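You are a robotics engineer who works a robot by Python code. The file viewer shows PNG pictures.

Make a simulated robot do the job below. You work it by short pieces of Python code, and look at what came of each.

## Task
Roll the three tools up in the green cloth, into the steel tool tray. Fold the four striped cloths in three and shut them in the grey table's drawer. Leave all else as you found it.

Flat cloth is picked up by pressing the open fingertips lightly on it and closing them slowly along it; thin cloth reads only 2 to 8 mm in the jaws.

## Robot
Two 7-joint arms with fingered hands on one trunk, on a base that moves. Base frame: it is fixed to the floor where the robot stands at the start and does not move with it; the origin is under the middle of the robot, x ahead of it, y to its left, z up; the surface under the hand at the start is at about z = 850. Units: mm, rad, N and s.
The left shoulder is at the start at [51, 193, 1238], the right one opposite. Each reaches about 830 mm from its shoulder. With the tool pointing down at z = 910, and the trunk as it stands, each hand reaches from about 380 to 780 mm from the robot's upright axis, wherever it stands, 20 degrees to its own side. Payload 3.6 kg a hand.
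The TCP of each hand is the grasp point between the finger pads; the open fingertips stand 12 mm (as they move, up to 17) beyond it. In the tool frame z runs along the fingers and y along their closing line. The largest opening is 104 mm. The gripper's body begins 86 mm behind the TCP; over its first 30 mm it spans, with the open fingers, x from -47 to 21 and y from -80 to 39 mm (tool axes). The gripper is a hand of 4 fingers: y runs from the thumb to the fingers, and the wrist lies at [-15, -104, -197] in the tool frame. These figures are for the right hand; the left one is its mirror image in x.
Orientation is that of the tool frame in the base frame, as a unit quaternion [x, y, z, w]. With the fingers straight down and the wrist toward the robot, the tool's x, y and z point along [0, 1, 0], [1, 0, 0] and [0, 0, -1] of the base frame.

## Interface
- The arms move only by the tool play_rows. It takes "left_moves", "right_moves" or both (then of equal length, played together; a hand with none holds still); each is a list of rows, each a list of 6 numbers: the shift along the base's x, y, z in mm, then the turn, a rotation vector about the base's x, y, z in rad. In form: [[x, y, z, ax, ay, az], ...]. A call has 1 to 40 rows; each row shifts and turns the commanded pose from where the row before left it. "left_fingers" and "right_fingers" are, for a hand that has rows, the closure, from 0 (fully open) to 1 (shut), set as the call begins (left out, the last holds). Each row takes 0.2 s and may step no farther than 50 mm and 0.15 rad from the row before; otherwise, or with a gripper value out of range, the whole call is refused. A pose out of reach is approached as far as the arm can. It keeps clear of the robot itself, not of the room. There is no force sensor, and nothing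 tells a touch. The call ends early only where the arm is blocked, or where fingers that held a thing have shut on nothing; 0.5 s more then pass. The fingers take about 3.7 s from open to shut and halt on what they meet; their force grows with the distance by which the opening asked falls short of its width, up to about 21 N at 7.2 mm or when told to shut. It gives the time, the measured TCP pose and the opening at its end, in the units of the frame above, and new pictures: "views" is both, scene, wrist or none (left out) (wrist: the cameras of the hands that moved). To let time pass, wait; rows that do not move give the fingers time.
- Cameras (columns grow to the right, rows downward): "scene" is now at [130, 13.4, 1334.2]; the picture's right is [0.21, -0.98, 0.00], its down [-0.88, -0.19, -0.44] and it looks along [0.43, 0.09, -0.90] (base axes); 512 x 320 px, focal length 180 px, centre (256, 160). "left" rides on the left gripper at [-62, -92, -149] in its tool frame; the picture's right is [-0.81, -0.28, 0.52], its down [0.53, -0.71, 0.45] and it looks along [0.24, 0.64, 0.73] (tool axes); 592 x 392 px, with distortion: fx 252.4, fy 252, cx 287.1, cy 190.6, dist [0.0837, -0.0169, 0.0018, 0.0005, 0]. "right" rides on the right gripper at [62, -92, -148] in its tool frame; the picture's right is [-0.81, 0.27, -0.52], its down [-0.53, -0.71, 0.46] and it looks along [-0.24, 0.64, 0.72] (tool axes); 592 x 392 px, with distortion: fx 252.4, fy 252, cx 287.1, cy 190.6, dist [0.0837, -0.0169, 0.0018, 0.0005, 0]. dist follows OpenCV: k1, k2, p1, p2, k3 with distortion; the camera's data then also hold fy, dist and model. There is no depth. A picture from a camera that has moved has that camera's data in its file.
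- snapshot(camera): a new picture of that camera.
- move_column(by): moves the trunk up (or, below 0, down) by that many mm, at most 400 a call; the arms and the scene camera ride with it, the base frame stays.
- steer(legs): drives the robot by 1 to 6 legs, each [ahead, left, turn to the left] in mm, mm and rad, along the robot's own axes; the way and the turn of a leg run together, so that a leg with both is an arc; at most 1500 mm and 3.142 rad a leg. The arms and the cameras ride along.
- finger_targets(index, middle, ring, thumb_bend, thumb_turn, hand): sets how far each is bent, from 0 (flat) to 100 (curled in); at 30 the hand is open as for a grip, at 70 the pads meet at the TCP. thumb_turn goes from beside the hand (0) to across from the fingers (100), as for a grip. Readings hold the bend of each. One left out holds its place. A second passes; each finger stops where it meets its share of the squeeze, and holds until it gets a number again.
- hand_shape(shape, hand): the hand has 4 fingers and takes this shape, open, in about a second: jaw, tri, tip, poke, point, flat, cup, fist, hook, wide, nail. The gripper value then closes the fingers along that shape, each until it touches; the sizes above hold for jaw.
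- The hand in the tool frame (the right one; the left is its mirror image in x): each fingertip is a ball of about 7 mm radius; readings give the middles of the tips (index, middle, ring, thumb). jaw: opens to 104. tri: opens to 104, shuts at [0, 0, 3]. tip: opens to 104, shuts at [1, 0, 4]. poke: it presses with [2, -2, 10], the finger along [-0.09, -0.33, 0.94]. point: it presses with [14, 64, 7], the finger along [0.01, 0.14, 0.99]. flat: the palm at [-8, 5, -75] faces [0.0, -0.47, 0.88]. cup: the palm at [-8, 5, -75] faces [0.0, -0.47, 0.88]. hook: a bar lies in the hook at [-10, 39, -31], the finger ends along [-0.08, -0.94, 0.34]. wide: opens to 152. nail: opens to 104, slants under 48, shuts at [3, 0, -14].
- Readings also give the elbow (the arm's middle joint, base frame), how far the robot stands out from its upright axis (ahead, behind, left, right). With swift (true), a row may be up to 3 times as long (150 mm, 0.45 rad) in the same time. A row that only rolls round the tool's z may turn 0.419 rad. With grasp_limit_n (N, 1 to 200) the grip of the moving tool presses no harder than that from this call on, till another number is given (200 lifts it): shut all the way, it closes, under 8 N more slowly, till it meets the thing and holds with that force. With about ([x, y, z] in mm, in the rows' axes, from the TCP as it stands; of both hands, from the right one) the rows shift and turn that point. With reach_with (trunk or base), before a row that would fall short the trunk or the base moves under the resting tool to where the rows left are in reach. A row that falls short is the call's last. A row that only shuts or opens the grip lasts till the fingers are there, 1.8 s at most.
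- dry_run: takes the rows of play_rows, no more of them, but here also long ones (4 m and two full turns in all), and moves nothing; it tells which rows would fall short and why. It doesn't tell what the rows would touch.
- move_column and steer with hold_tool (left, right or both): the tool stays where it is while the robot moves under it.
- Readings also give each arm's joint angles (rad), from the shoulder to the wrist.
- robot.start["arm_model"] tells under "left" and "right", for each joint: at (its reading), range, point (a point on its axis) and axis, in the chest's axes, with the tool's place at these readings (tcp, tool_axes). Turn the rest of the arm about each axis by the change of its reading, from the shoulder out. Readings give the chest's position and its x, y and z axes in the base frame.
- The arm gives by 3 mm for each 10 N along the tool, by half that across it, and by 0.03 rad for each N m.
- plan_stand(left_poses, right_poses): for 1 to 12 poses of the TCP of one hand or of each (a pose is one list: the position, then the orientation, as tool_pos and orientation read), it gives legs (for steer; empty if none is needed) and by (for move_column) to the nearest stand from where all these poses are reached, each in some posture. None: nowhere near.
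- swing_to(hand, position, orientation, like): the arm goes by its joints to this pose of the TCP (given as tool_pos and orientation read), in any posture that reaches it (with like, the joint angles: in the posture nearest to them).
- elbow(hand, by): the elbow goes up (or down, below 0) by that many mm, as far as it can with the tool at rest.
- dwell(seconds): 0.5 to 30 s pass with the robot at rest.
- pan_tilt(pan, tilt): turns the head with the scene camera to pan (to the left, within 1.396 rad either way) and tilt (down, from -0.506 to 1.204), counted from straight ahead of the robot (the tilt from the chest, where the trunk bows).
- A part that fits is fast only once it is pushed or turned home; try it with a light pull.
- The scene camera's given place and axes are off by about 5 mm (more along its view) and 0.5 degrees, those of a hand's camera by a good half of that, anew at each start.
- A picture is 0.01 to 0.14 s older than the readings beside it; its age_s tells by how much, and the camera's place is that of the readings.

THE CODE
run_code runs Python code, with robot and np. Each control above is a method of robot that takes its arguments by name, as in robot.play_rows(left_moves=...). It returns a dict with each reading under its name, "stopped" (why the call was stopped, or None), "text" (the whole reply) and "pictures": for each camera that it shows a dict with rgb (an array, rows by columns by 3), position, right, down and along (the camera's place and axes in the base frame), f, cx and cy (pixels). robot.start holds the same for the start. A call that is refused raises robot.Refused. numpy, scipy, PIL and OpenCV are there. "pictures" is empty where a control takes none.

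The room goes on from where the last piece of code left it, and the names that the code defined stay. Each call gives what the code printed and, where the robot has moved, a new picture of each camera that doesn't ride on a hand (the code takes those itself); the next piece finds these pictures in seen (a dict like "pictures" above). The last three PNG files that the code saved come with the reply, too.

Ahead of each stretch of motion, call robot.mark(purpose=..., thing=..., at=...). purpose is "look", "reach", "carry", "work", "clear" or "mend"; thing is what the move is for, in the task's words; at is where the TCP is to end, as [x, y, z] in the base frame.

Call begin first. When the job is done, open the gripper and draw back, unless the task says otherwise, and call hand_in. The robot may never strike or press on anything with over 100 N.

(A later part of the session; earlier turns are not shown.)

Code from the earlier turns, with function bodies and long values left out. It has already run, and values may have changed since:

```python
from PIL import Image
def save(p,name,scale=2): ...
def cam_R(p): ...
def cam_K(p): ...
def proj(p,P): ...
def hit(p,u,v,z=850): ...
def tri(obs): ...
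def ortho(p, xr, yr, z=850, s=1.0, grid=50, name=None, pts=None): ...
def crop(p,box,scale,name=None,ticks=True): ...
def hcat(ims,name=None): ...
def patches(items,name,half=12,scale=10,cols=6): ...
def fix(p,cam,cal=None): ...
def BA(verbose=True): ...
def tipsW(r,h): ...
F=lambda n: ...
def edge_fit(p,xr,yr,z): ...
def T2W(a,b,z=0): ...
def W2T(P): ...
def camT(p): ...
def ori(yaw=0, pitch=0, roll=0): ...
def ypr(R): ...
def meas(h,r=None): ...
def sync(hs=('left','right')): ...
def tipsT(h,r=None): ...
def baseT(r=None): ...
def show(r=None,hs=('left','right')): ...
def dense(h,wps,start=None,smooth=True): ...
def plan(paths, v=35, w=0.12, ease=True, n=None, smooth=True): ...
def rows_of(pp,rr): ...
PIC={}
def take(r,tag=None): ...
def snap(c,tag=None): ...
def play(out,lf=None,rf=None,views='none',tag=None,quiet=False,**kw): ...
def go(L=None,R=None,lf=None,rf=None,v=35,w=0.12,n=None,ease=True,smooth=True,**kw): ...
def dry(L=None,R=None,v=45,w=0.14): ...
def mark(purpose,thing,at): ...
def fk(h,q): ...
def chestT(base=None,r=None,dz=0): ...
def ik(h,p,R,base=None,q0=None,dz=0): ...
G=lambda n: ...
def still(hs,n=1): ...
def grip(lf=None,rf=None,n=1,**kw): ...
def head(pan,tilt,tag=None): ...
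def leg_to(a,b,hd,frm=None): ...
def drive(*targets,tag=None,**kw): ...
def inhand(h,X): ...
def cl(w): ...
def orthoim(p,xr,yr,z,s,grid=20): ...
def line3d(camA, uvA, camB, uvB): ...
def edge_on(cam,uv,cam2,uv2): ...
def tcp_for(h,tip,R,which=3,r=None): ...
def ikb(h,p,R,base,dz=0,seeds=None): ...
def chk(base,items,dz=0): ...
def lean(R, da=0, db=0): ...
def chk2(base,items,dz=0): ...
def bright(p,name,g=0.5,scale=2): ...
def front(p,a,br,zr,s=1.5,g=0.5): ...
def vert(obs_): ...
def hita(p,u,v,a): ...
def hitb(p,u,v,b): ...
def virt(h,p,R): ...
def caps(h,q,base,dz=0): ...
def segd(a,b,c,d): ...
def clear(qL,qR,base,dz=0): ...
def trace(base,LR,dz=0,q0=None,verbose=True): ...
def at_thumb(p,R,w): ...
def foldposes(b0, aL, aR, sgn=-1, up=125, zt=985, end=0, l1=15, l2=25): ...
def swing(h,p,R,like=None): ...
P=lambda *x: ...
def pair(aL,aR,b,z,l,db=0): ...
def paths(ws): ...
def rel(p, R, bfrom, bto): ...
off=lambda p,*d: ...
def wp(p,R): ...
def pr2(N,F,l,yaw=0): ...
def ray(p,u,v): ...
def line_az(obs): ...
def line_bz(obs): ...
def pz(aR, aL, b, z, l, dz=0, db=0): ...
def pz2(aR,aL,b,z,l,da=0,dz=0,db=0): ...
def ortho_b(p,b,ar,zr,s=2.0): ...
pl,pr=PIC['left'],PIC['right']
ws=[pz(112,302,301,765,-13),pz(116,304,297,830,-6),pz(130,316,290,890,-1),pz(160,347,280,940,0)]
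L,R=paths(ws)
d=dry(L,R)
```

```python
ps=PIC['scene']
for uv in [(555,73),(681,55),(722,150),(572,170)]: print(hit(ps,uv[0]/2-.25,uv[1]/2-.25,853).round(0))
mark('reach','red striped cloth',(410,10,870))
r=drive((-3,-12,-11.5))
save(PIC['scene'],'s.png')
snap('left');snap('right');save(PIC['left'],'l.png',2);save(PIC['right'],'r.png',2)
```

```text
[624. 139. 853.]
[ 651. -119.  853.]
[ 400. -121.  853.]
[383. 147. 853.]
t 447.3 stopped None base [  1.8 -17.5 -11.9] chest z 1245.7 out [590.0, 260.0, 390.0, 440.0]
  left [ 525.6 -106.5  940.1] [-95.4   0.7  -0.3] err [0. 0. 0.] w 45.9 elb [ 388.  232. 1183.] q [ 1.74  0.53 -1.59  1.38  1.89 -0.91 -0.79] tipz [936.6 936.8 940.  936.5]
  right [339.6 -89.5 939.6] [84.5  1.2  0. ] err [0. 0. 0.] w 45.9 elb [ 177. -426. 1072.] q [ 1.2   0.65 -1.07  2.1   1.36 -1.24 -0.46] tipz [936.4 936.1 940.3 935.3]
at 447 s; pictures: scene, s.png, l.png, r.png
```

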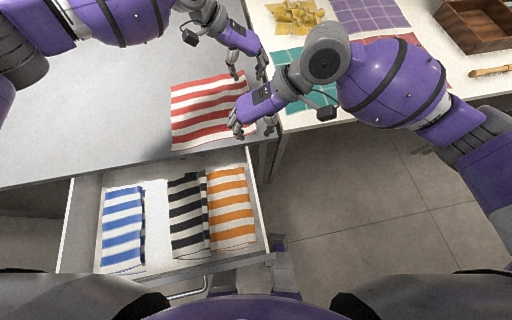

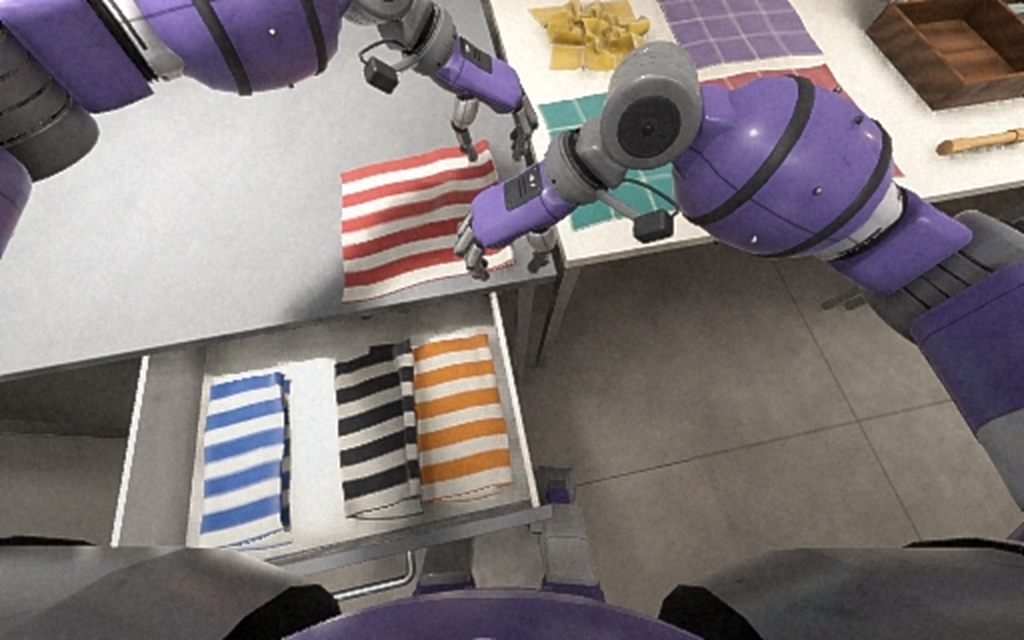

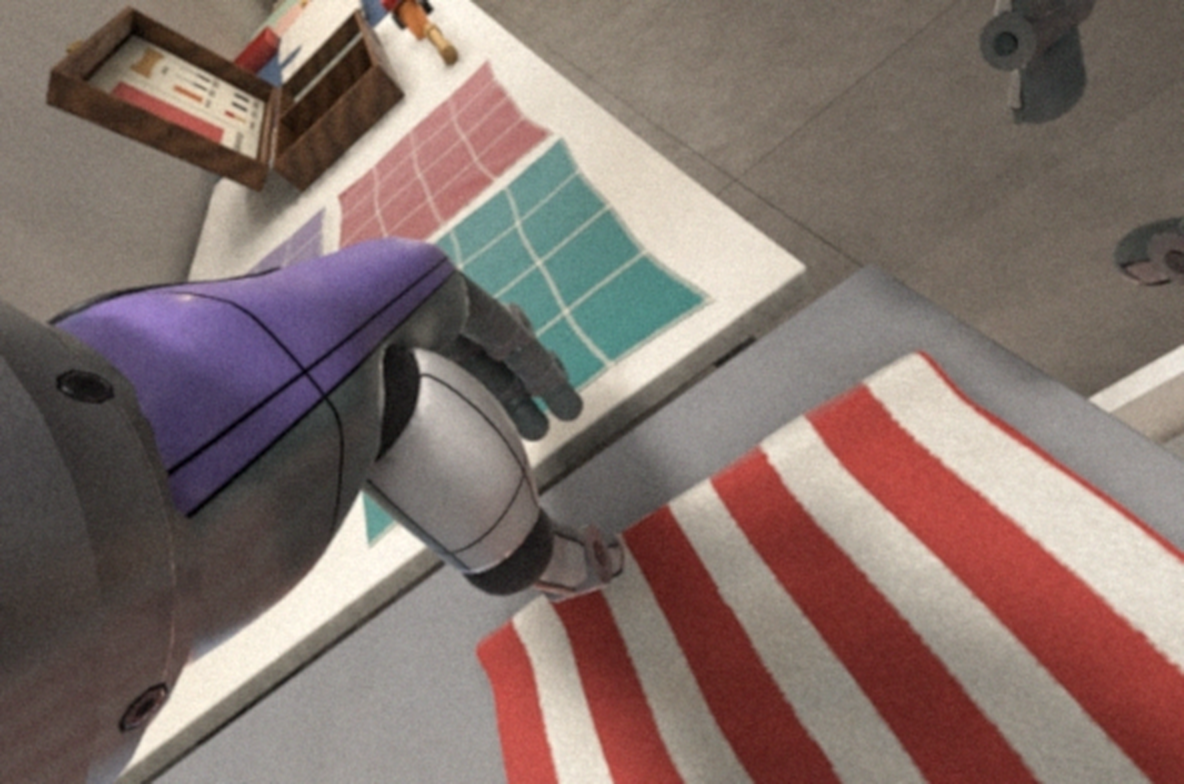

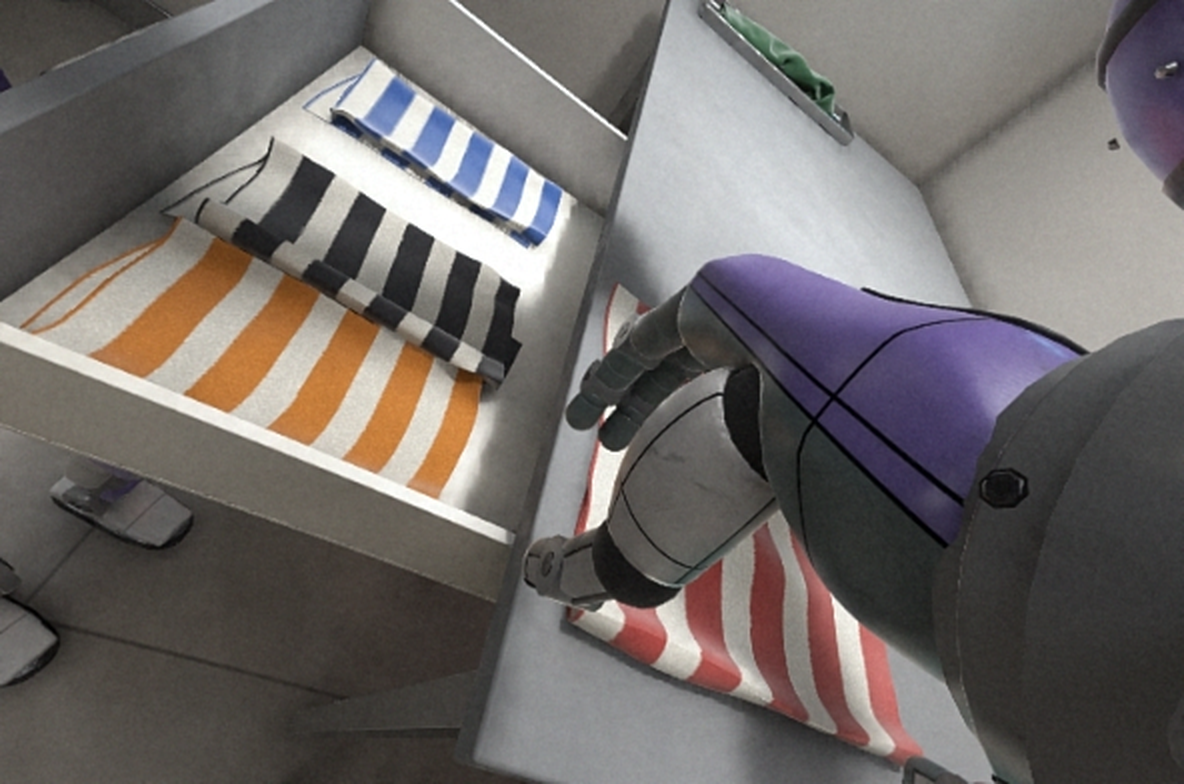

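```python
ps,pl,pr=PIC['scene'],PIC['left'],PIC['right']
crop(ps,(160,60,270,160),9,'c.png')
for uv in [(342,301),(342,240),(341,173),(488,141)]: print('s',hit(ps,uv[0]/2-.25,uv[1]/2-.25,852).round(0))
for uv in [(920,352),(478,650),(1184,560),(506,784)]: print('l',hit(pl,uv[0]/2-.25,uv[1]/2-.25,857).round(0))
for uv in [(615,284),(567,618),(920,755),(585,500)]: print('r',hit(pr,uv[0]/2-.25,uv[1]/2-.25,853).round(0))
ortho(ps,(340,700),(-180,200),z=853,s=2.5,name='o.png')
crop(pr,(60,20,310,260),5,'c2.png');
```

```text
s [382. 146. 852.]
s [486. 143. 852.]
s [621. 140. 852.]
s [ 643. -115.  852.]
l [ 389. -111.  857.]
l [ 639. -109.  857.]
l [393. -16. 857.]
l [638. -53. 857.]
r [379. 141. 853.]
r [ 391. -109.  853.]
r [ 651. -103.  853.]
r [389. -46. 853.]
at 447 s; pictures: c.png, o.png, c2.png
```

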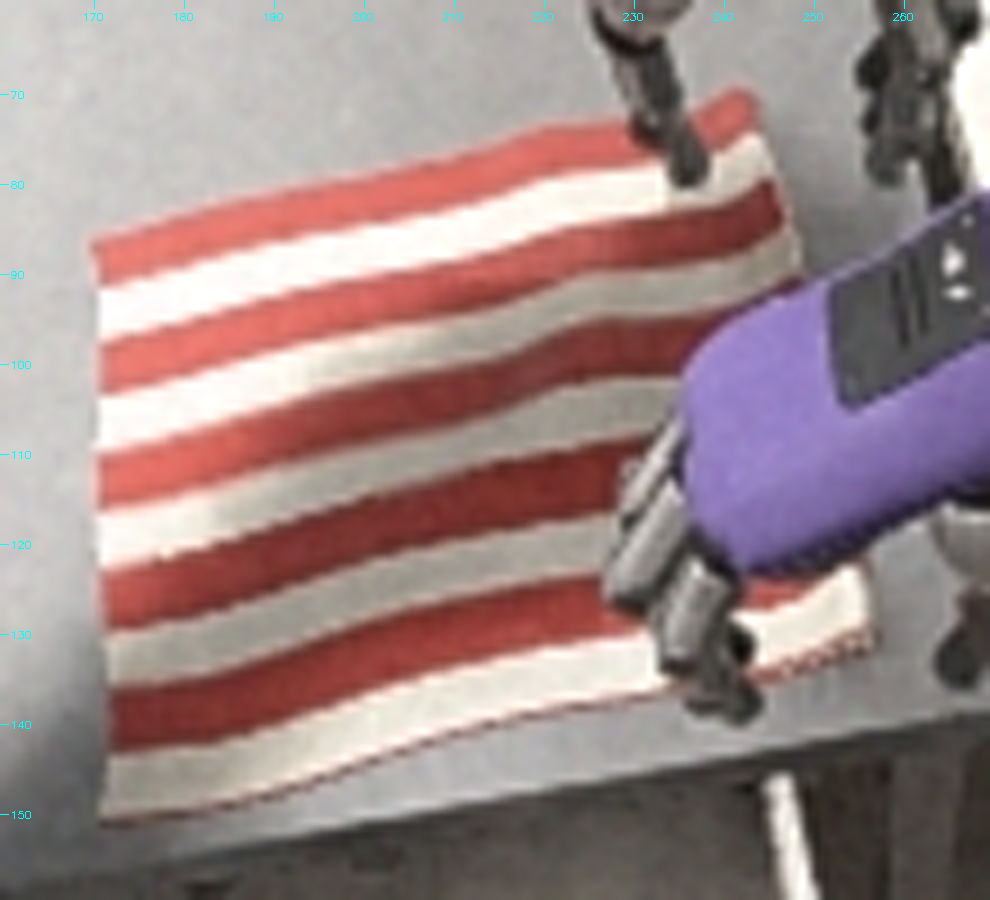

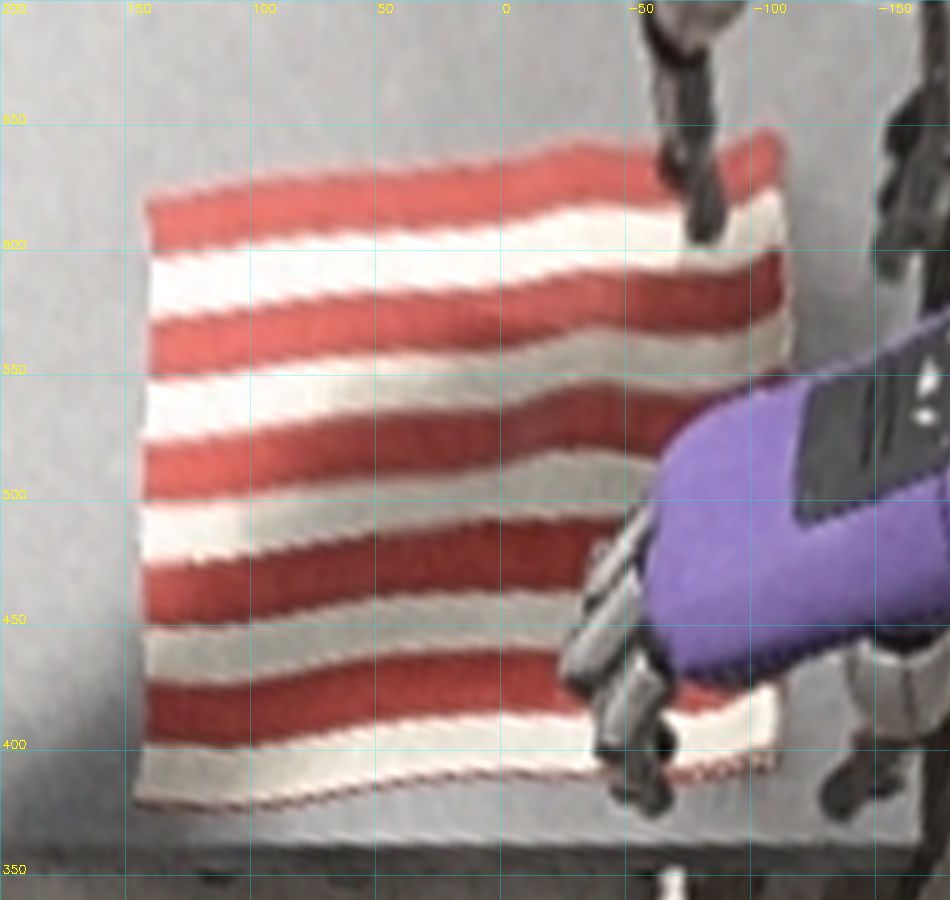

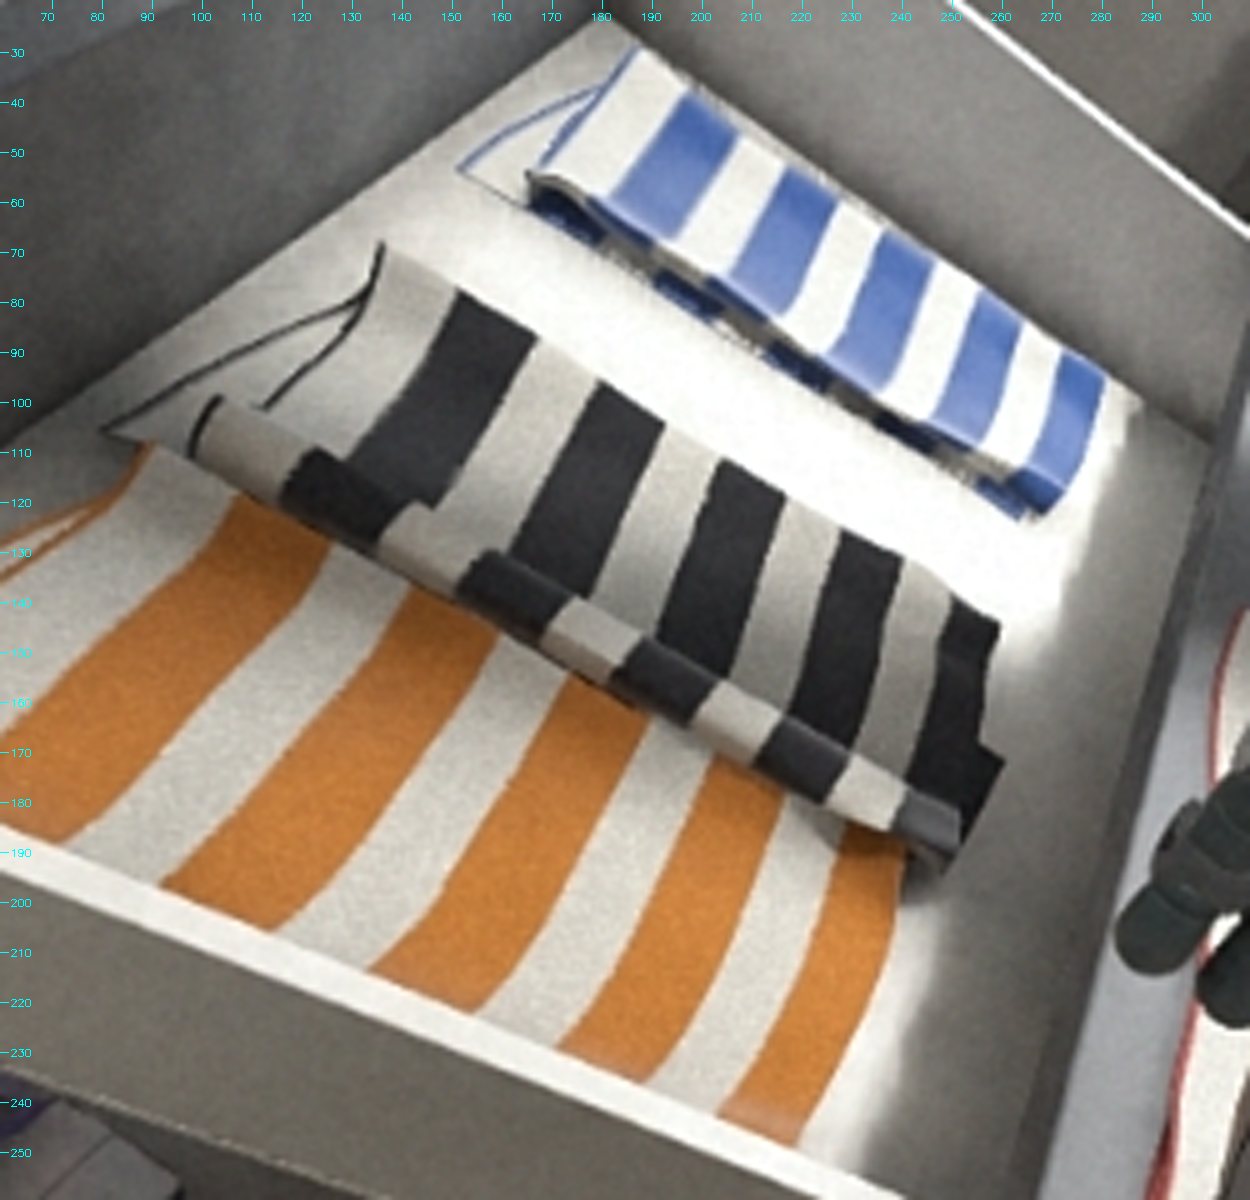

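```python
mark('reach','red striped cloth',(413,23,861))
RLp=lean(ori(-91,1),0,0.5);RRp=lean(ori(89,1),0,0.5)
L=[(P(575,-20,915),RLp),(P(598,17,885),RLp),(P(600,19,867),RLp)]
R=[(P(390,-12,915),RRp),(P(411,21,885),RRp),(P(413,23,867),RRp)]
d=dry(L,R)
if 'every row is in reach' in d['text']:
    r=go(L,R,v=25,views='both')
    save(PIC['left'],'l.png',2);save(PIC['right'],'r.png',2);save(PIC['scene'],'s.png')
```

```text
every row is in reach
left fingertips at the last pose, as now bent (base frame): [[587.0, -86.0, 864.0], [603.0, -89.0, 864.0], [620.0, -90.0, 868.0], [601.0, -26.0, 863.0]]
right fingertips at the last pose, as now bent (base frame): [[411.0, 2.0, 864.0], [427.0, -1.0, 864.0], [443.0, -2.0, 868.0], [408.0, -59.0, 864.0]]
t 450.1 stopped None base [  2.  -17.7 -11.9] chest z 1245.5 out [630.0, 260.0, 410.0, 300.0]
  left [599.6  20.1 867.2] [-91.    1.5  -0.1] err [-0.4  1.1  0.2] w 45.9 elb [ 369.  256. 1141.] q [ 1.56  0.6  -1.46  0.97  2.04 -1.03 -1.28] tipz [864.1 864.4 867.6 863.2]
  right [412.8  24.1 867.5] [88.7  0.5  0. ] err [-0.2  1.1  0.5] w 45.9 elb [ 242. -305. 1045.] q [ 1.24  0.21 -1.21  1.54  1.25 -1.16 -0.65] tipz [864.  863.6 867.8 863.6]
at 450 s; pictures: scene, l.png, r.png, s.png
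```

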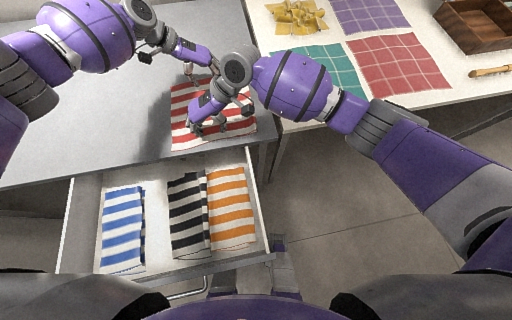

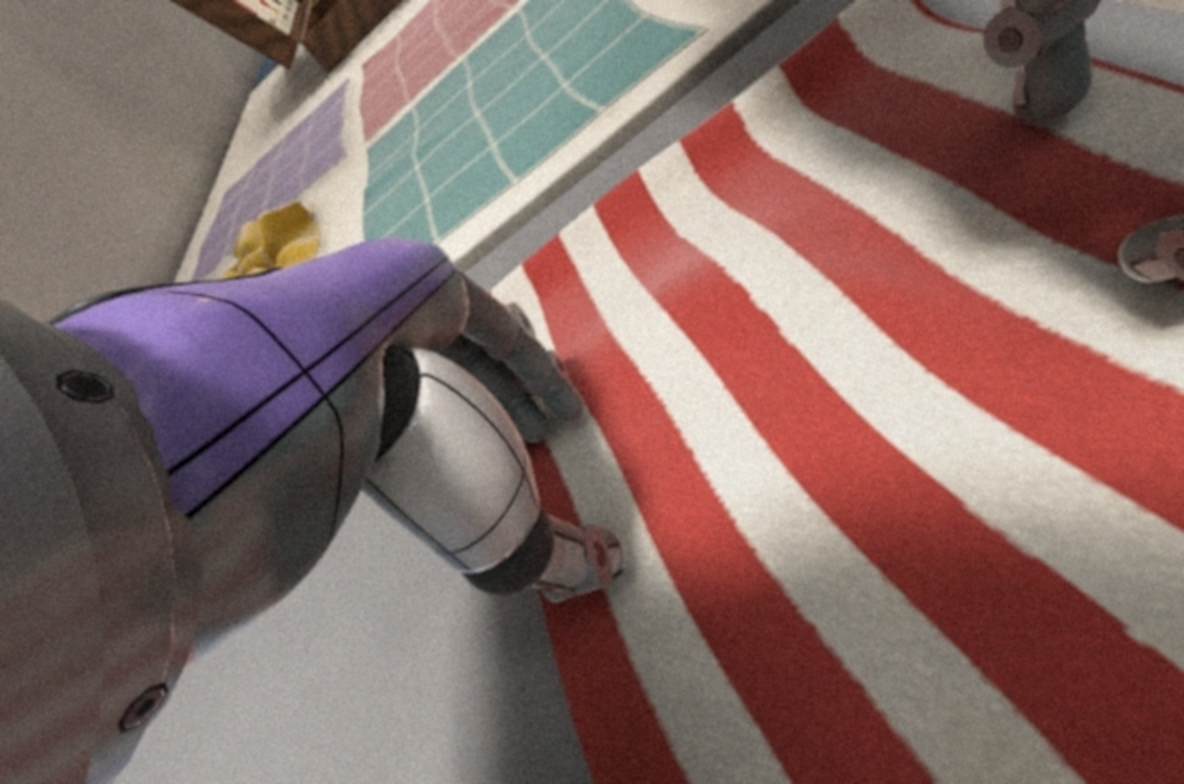

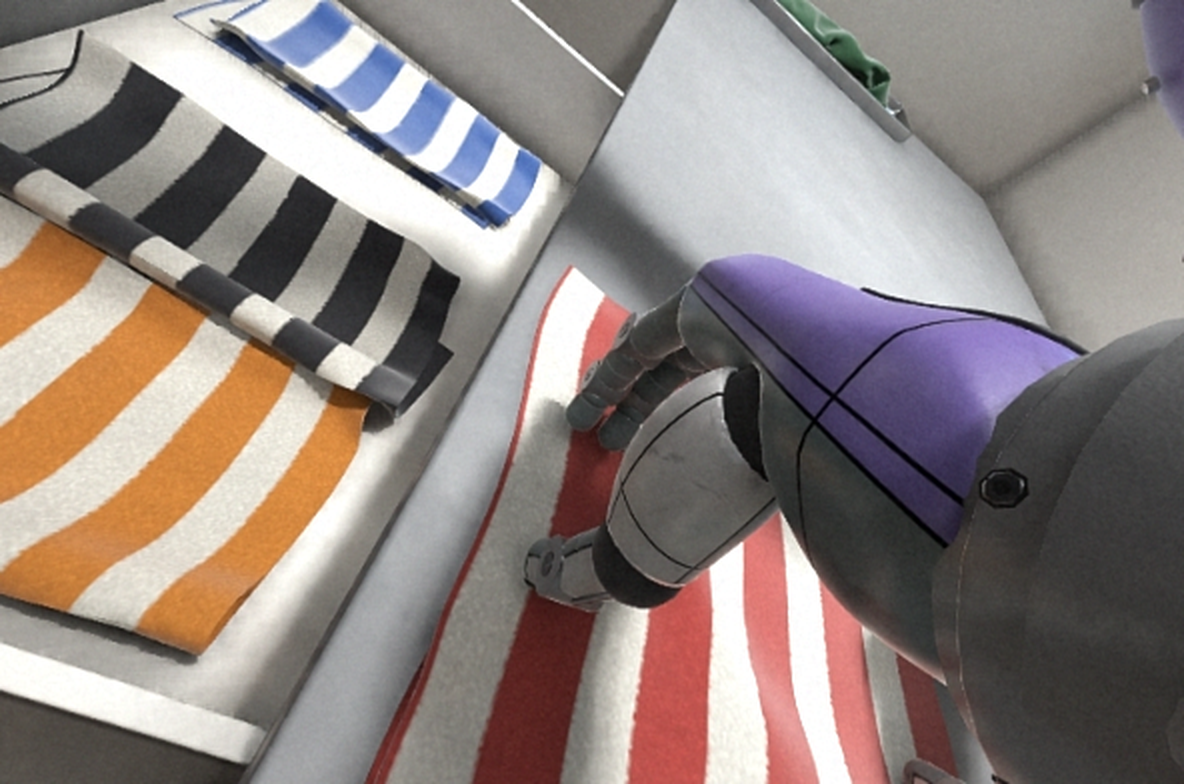

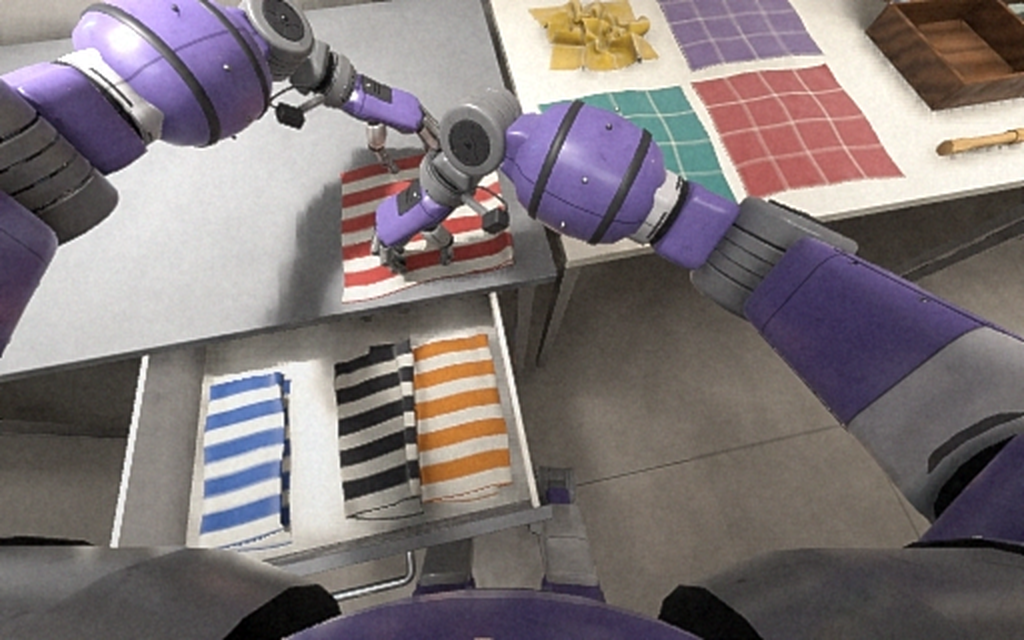

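```python
L=[(P(600,19,860.6),RLp)];R=[(P(413,23,860.6),RRp)]
r=go(L,R,v=4,n=2)
```

```text
t 451.0 stopped None base [  2.  -17.7 -11.9] chest z 1245.7 out [630.0, 260.0, 410.0, 300.0]
  left [600.1  19.9 863.3] [-91.    1.5  -0. ] err [0.1 0.9 2.7] w 46.5 elb [ 370.  254. 1138.] q [ 1.55  0.59 -1.45  0.95  2.04 -1.03 -1.3 ] tipz [860.2 859.2 863.8 859.3]
  right [411.9  24.7 863.6] [88.7  0.4 -0.1] err [-1.1  1.7  3. ] w 46.2 elb [ 241. -304. 1044.] q [ 1.23  0.2  -1.21  1.54  1.25 -1.16 -0.65] tipz [860.  859.7 863.9 860.4]
at 451 s; pictures: scene
```

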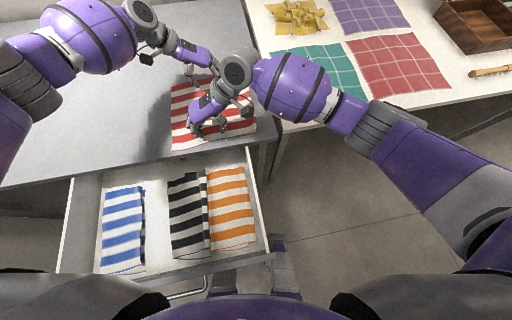

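```python
RRp=lean(ori(89,1),0,1.4)
r=go([(P(600,19,860.6),RLp)],[(P(413,23,860.2),RRp)],n=1)
r=grip(1,1,n=1)
mark('carry','red striped cloth',(413,18,945))
L,R=paths([pz(413,600,21,900,0,db=-3),pz(413,600,18,945,0,db=-2)])
r=go(L,R,v=25,views='both')
save(PIC['left'],'l.png',1);save(PIC['right'],'r.png',1);save(PIC['scene'],'s.png')
```

```text
t 451.6 stopped None base [  2.  -17.7 -11.9] chest z 1245.5 out [630.0, 260.0, 410.0, 300.0]
  left [600.2  19.6 863.8] [-91.    1.3  -0. ] err [0.2 0.6 3.2] w 46.5 elb [ 370.  253. 1139.] q [ 1.56  0.59 -1.45  0.95  2.03 -1.03 -1.29] tipz [859.7 859.6 864.1 860.6]
  right [411.9  24.4 863. ] [89.  -0.6 -0. ] err [-1.1  1.4  2.8] w 47.2 elb [ 243. -303. 1045.] q [ 1.24  0.2  -1.22  1.53  1.24 -1.17 -0.64] tipz [858.9 858.6 862.8 859.9]
t 454.4 stopped None base [  2.  -17.7 -11.9] chest z 1245.5 out [630.0, 260.0, 410.0, 300.0]
  left [600.2  20.1 863.3] [-91.    1.5  -0. ] err [0.2 1.1 2.7] w 0.0 elb [ 370.  254. 1138.] q [ 1.55  0.59 -1.45  0.95  2.04 -1.03 -1.3 ] tipz [858.5 859.5 863.7 859.8]
  right [412.7  24.9 864.4] [88.8 -0.4 -0.1] err [-0.3  1.9  4.2] w 0.0 elb [ 243. -303. 1045.] q [ 1.24  0.2  -1.22  1.53  1.24 -1.17 -0.64] tipz [860.7 859.3 864.5 860.4]
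t 456.7 stopped None base [  2.  -17.7 -11.9] chest z 1246.2 out [630.0, 260.0, 430.0, 300.0]
  left [599.3  16.1 944.6] [-90.    1.    0.2] err [-0.7  0.1 -0.4] w 0.0 elb [ 372.  278. 1181.] q [ 1.7   0.68 -1.48  1.14  2.01 -1.07 -1.1 ] tipz [939.7 940.8 945.1 941.2]
  right [412.6  18.6 945.5] [89.9  0.8  0.1] err [-0.4  0.6  0.5] w 0.0 elb [ 259. -314. 1075.] q [ 1.34  0.22 -1.13  1.66  1.33 -1.29 -0.55] tipz [941.9 939.7 945.5 941.2]
at 457 s; pictures: scene, l.png, r.png, s.png
```

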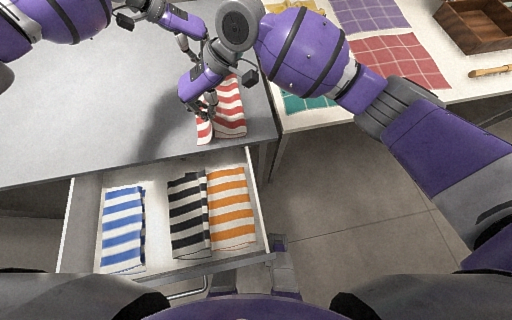

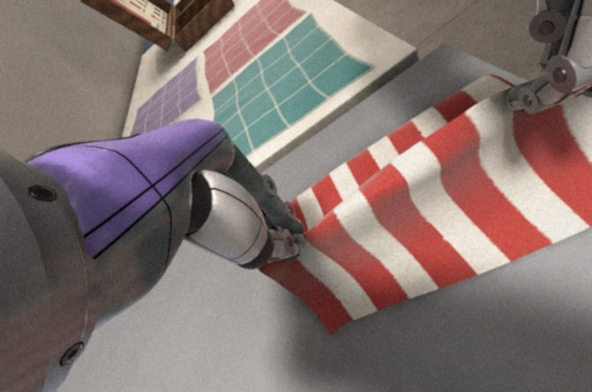

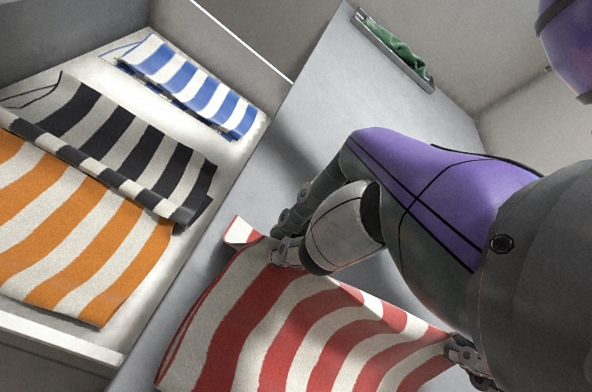

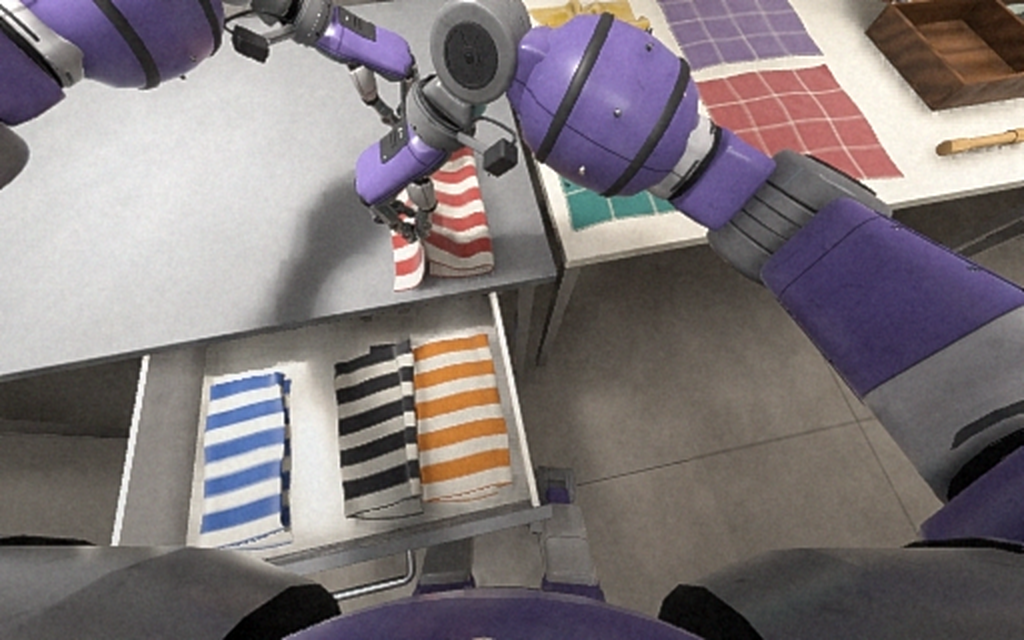

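```python
ws=[pz2(410,599,18,1020,0,-3),pz2(400,590,22,1090,0,-8),pz2(375,565,30,1147,0,-12)]
L,R=paths(ws)
d=dry(L,R)
if 'every row is in reach' in d['text']:
    mark('carry','red striped cloth',(375,30,1147))
    r=go(L,R,v=28,views='both')
    save(PIC['left'],'l.png',1);save(PIC['right'],'r.png',1)
    Image.fromarray(np.hstack([ortho_b(PIC['right'],30,(320,640),(840,1170)),ortho_b(PIC['left'],33,(320,640),(840,1170))])).save('o.png')
```

```text
every row is in reach
left fingertips at the last pose, as now bent (base frame): [[557.0, -44.0, 1142.0], [575.0, -45.0, 1145.0], [590.0, -45.0, 1153.0], [566.0, -34.0, 1144.0]]
right fingertips at the last pose, as now bent (base frame): [[369.0, -14.0, 1142.0], [385.0, -15.0, 1143.0], [402.0, -20.0, 1153.0], [374.0, -29.0, 1143.0]]
t 459.2 stopped None base [  2.  -17.7 -11.9] chest z 1246.0 out [580.0, 260.0, 490.0, 290.0]
  left [ 564.2   30.8 1146.4] [-89.9   1.   12. ] err [-0.8  0.8 -0.6] w 0.0 elb [ 341.  339. 1270.] q [ 2.06  0.91 -1.43  1.59  1.93 -1.17 -0.76] tipz [1140.1 1144.9 1152.3 1143.2]
  right [ 374.4   31.2 1147.8] [ 90.3   0.8 -12.2] err [-0.6  1.2  0.8] w 0.0 elb [ 304. -311. 1179.] q [ 1.69  0.17 -0.96  1.97  1.42 -1.5  -0.17] tipz [1142.8 1143.7 1153.6 1143.3]
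at 460 s; pictures: scene, l.png, r.png, o.png
```

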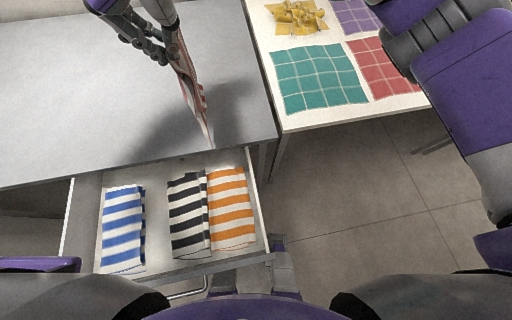

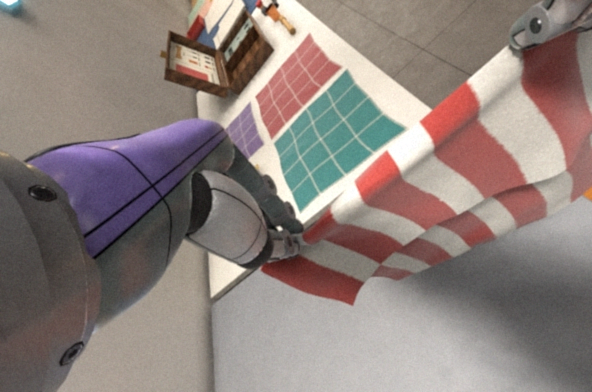

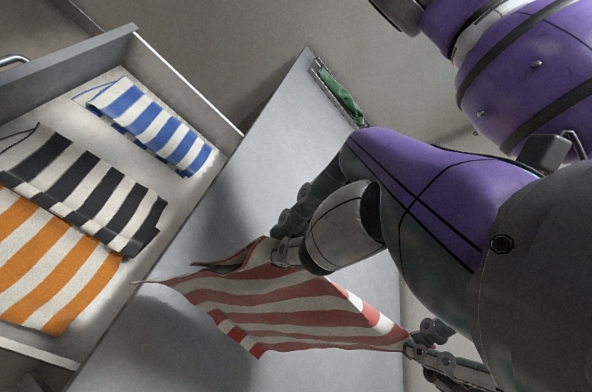

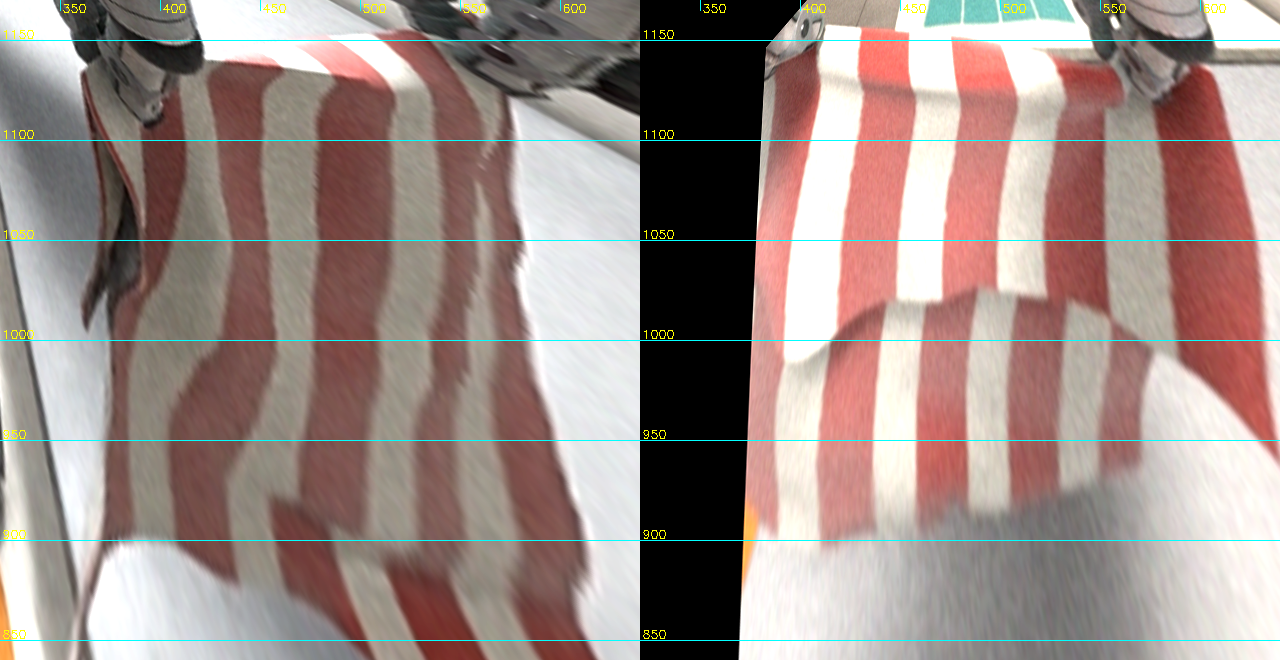

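```python
ps,pl,pr=PIC['scene'],PIC['left'],PIC['right']
crop(pr,(120,220,420,392),4,'c.png')
crop(ps,(150,10,250,170),7,'c2.png')
crop(pl,(250,100,592,330),4,'c3.png');
```

```text
at 460 s; pictures: c.png, c2.png, c3.png
```

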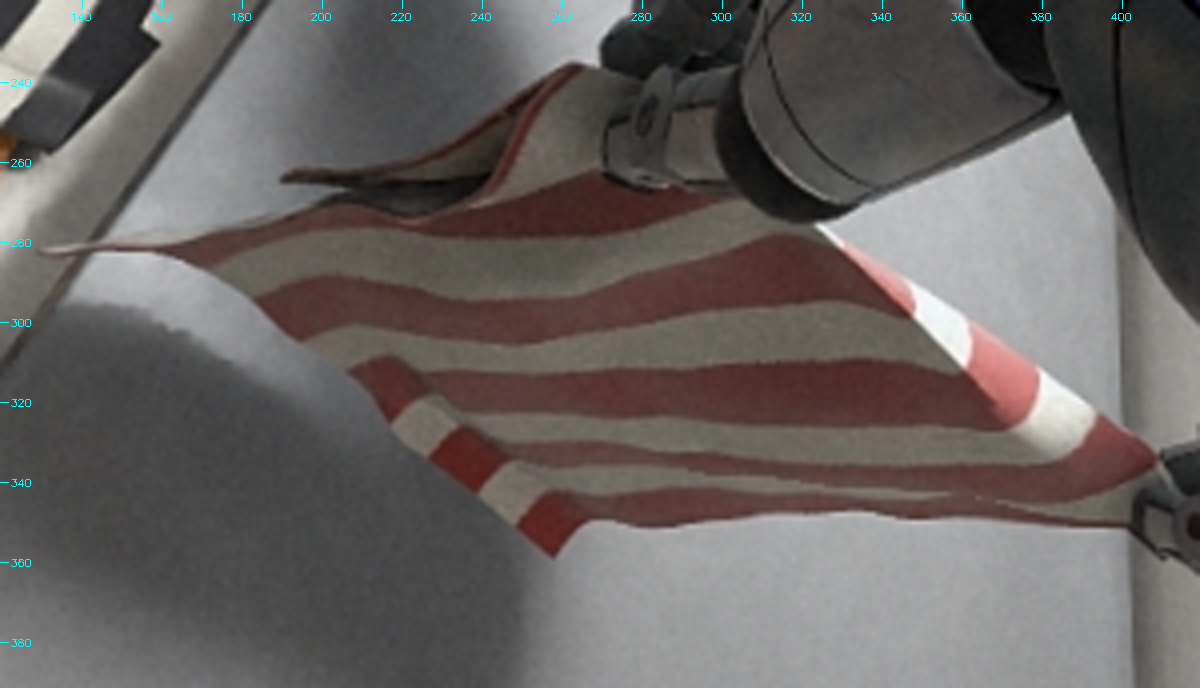

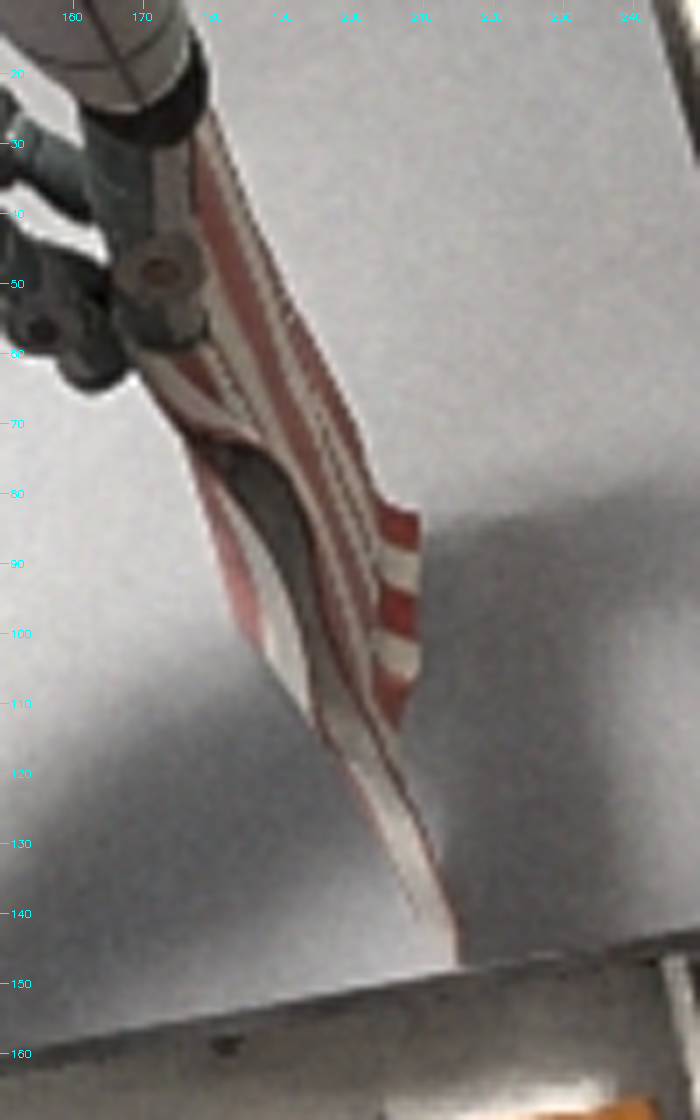

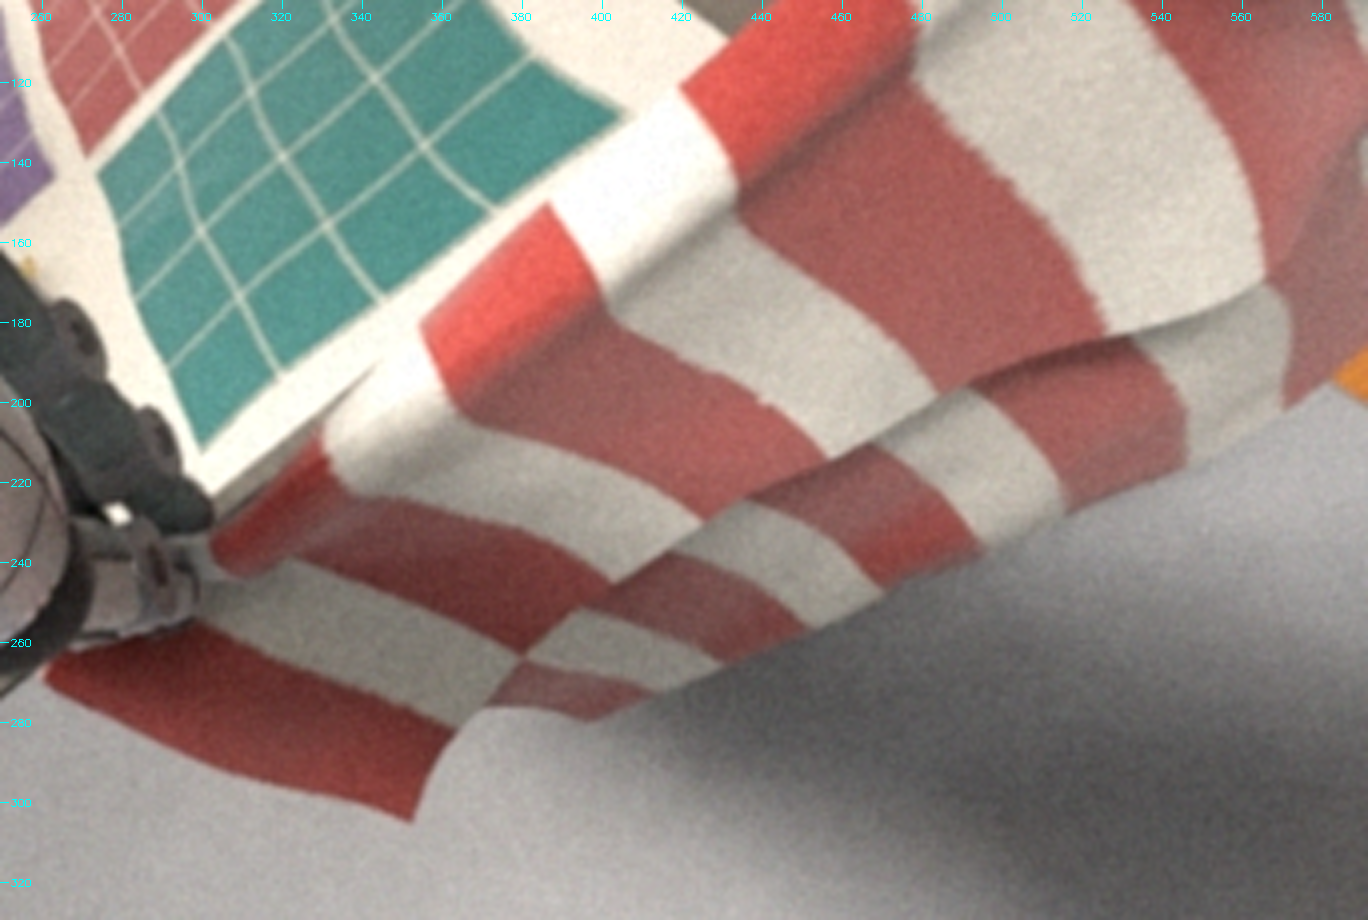

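```python
print('far corner',tri([(pr,258,358.5),(ps,209.5,83)]))
print('far bend',tri([(pr,267,349),(ps,204,81.5)]))
print('near corner',tri([(pr,129,282),(ps,215,147.5)]))
print('short near',tri([(pr,190,264),(ps,197,117)]))
print('short far',tri([(pl,353,305),(ps,181,50)]),hitb(pl,353,305,40),hitb(pl,353,305,50))
print('mid',tri([(pr,218,325),(ps,209.5,104.5)]))
# drawer contents from the right hand camera and the scene camera
for n,a,b in [('blue far crest',(190,176),(144,186))]: print(n,tri([(pr,*a),(ps,*b)]))
ortho(ps,(40,400),(-100,460),z=728,s=2.2,name='o.png');
```

```text
far corner (array([570.625,   5.41 , 890.222]), [0.4465436444876716, 0.19353931991089546])
far bend (array([587.848,  23.389, 883.142]), [0.8543163889418808, 0.4074786032221709])
near corner (array([340.244,  13.47 , 901.076]), [0.5336368911796482, 0.19552148346324538])
short near (array([ 359.342,   26.006, 1014.567]), [1.8630529403100518, 0.8552382865690269])
short far (array([612.197,  51.962, 982.731]), [6.707596701001808, 2.567091794850156]) [627.623  40.    961.429] [610.082  50.    996.732]
mid (array([468.172,  11.895, 915.771]), [1.6497129654289535, 0.708630581910742])
blue far crest (array([331.969, 290.191, 738.486]), [2.5665521721426434, 1.9502949113252508])
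at 460 s; pictures: o.png
```

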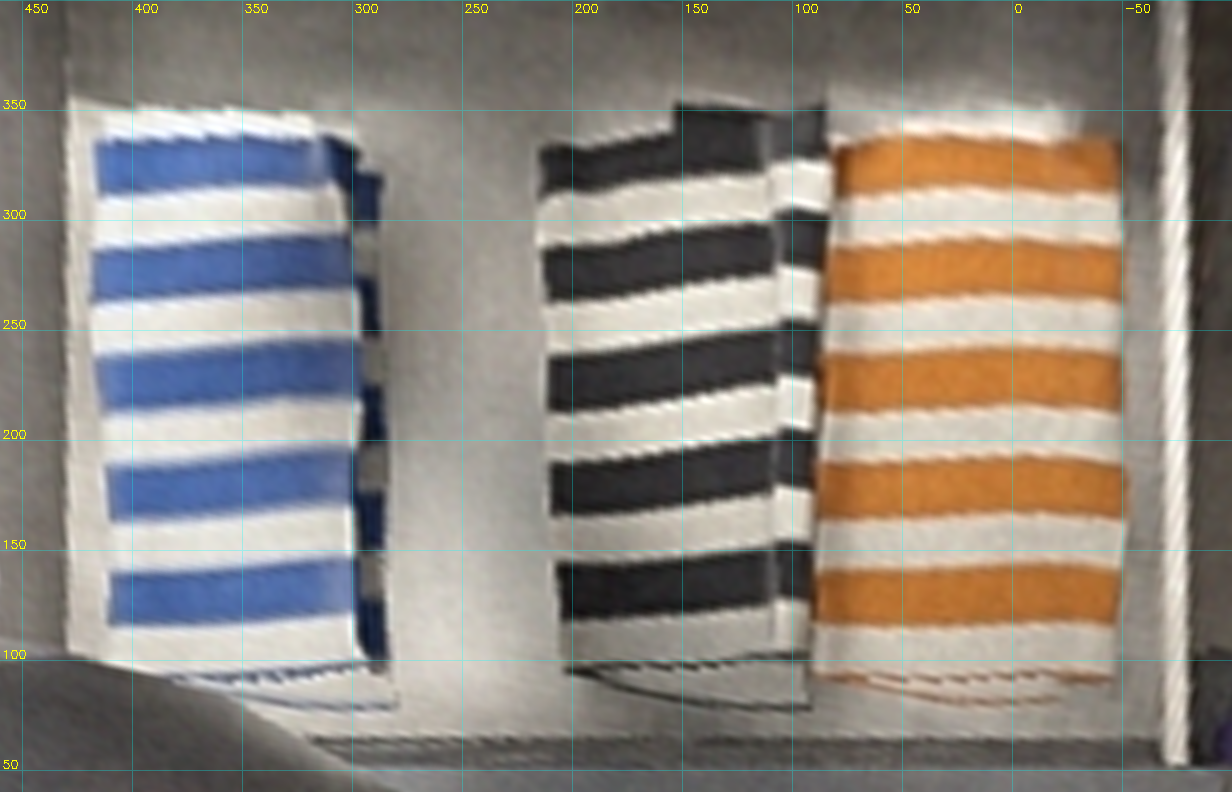

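```python
mark('carry','red striped cloth',(111,362,1025))
r=drive((-187,245,-6))
ws=[pz2(137,328,352,1120,0,-11),pz2(113,304,361,1070,0,-6),pz2(111,302,362,1025,0,-4)]
L,R=paths(ws)
d=dry(L,R)
if 'every row is in reach' in d['text']:
    r=go(L,R,v=22,views='both')
    save(PIC['left'],'l.png',2);save(PIC['right'],'r.png',2);save(PIC['scene'],'s.png')
```

```text
t 462.8 stopped None base [-187.7  236.5   -5.5] chest z 1246.1 out [580.0, 260.0, 490.0, 290.0]
  left [ 366.4  345.4 1146.5] [-84.2   1.1  12. ] err [0. 0. 0.] w 0.0 elb [ 114.  629. 1270.] q [ 2.06  0.91 -1.43  1.59  1.93 -1.18 -0.76] tipz [1140.2 1145.  1152.4 1143.3]
  right [ 177.3  326.3 1147.7] [ 96.2   0.8 -12.1] err [0. 0. 0.] w 0.0 elb [ 142.  -22. 1179.] q [ 1.69  0.18 -0.96  1.97  1.42 -1.5  -0.18] tipz [1142.8 1143.6 1153.4 1143.2]
every row is in reach
left fingertips at the last pose, as now bent (base frame): [[339.0, 318.0, 1021.0], [357.0, 316.0, 1022.0], [373.0, 316.0, 1027.0], [349.0, 328.0, 1022.0]]
right fingertips at the last pose, as now bent (base frame): [[149.0, 347.0, 1020.0], [166.0, 346.0, 1019.0], [184.0, 341.0, 1027.0], [155.0, 332.0, 1021.0]]
t 465.8 stopped None base [-187.8  236.7   -5.5] chest z 1246.6 out [520.0, 260.0, 520.0, 290.0]
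  left [ 301.9  361.8 1025.2] [-89.9   0.7   4.1] err [-0.1 -0.2  0.2] w 0.0 elb [  85.  659. 1222.] q [ 1.83  1.05 -1.48  1.77  1.96 -1.07 -0.89] tipz [1019.8 1022.1 1027.5 1021.9]
  right [ 111.9  361.4 1025.3] [89.9  1.2 -4.3] err [ 0.9 -0.6  0.3] w 0.0 elb [ 117.  -11. 1102.] q [ 1.45  0.16 -1.22  2.12  1.12 -1.37  0.08] tipz [1021.2 1020.1 1027.4 1020.9]
at 466 s; pictures: scene, l.png, r.png, s.png
```

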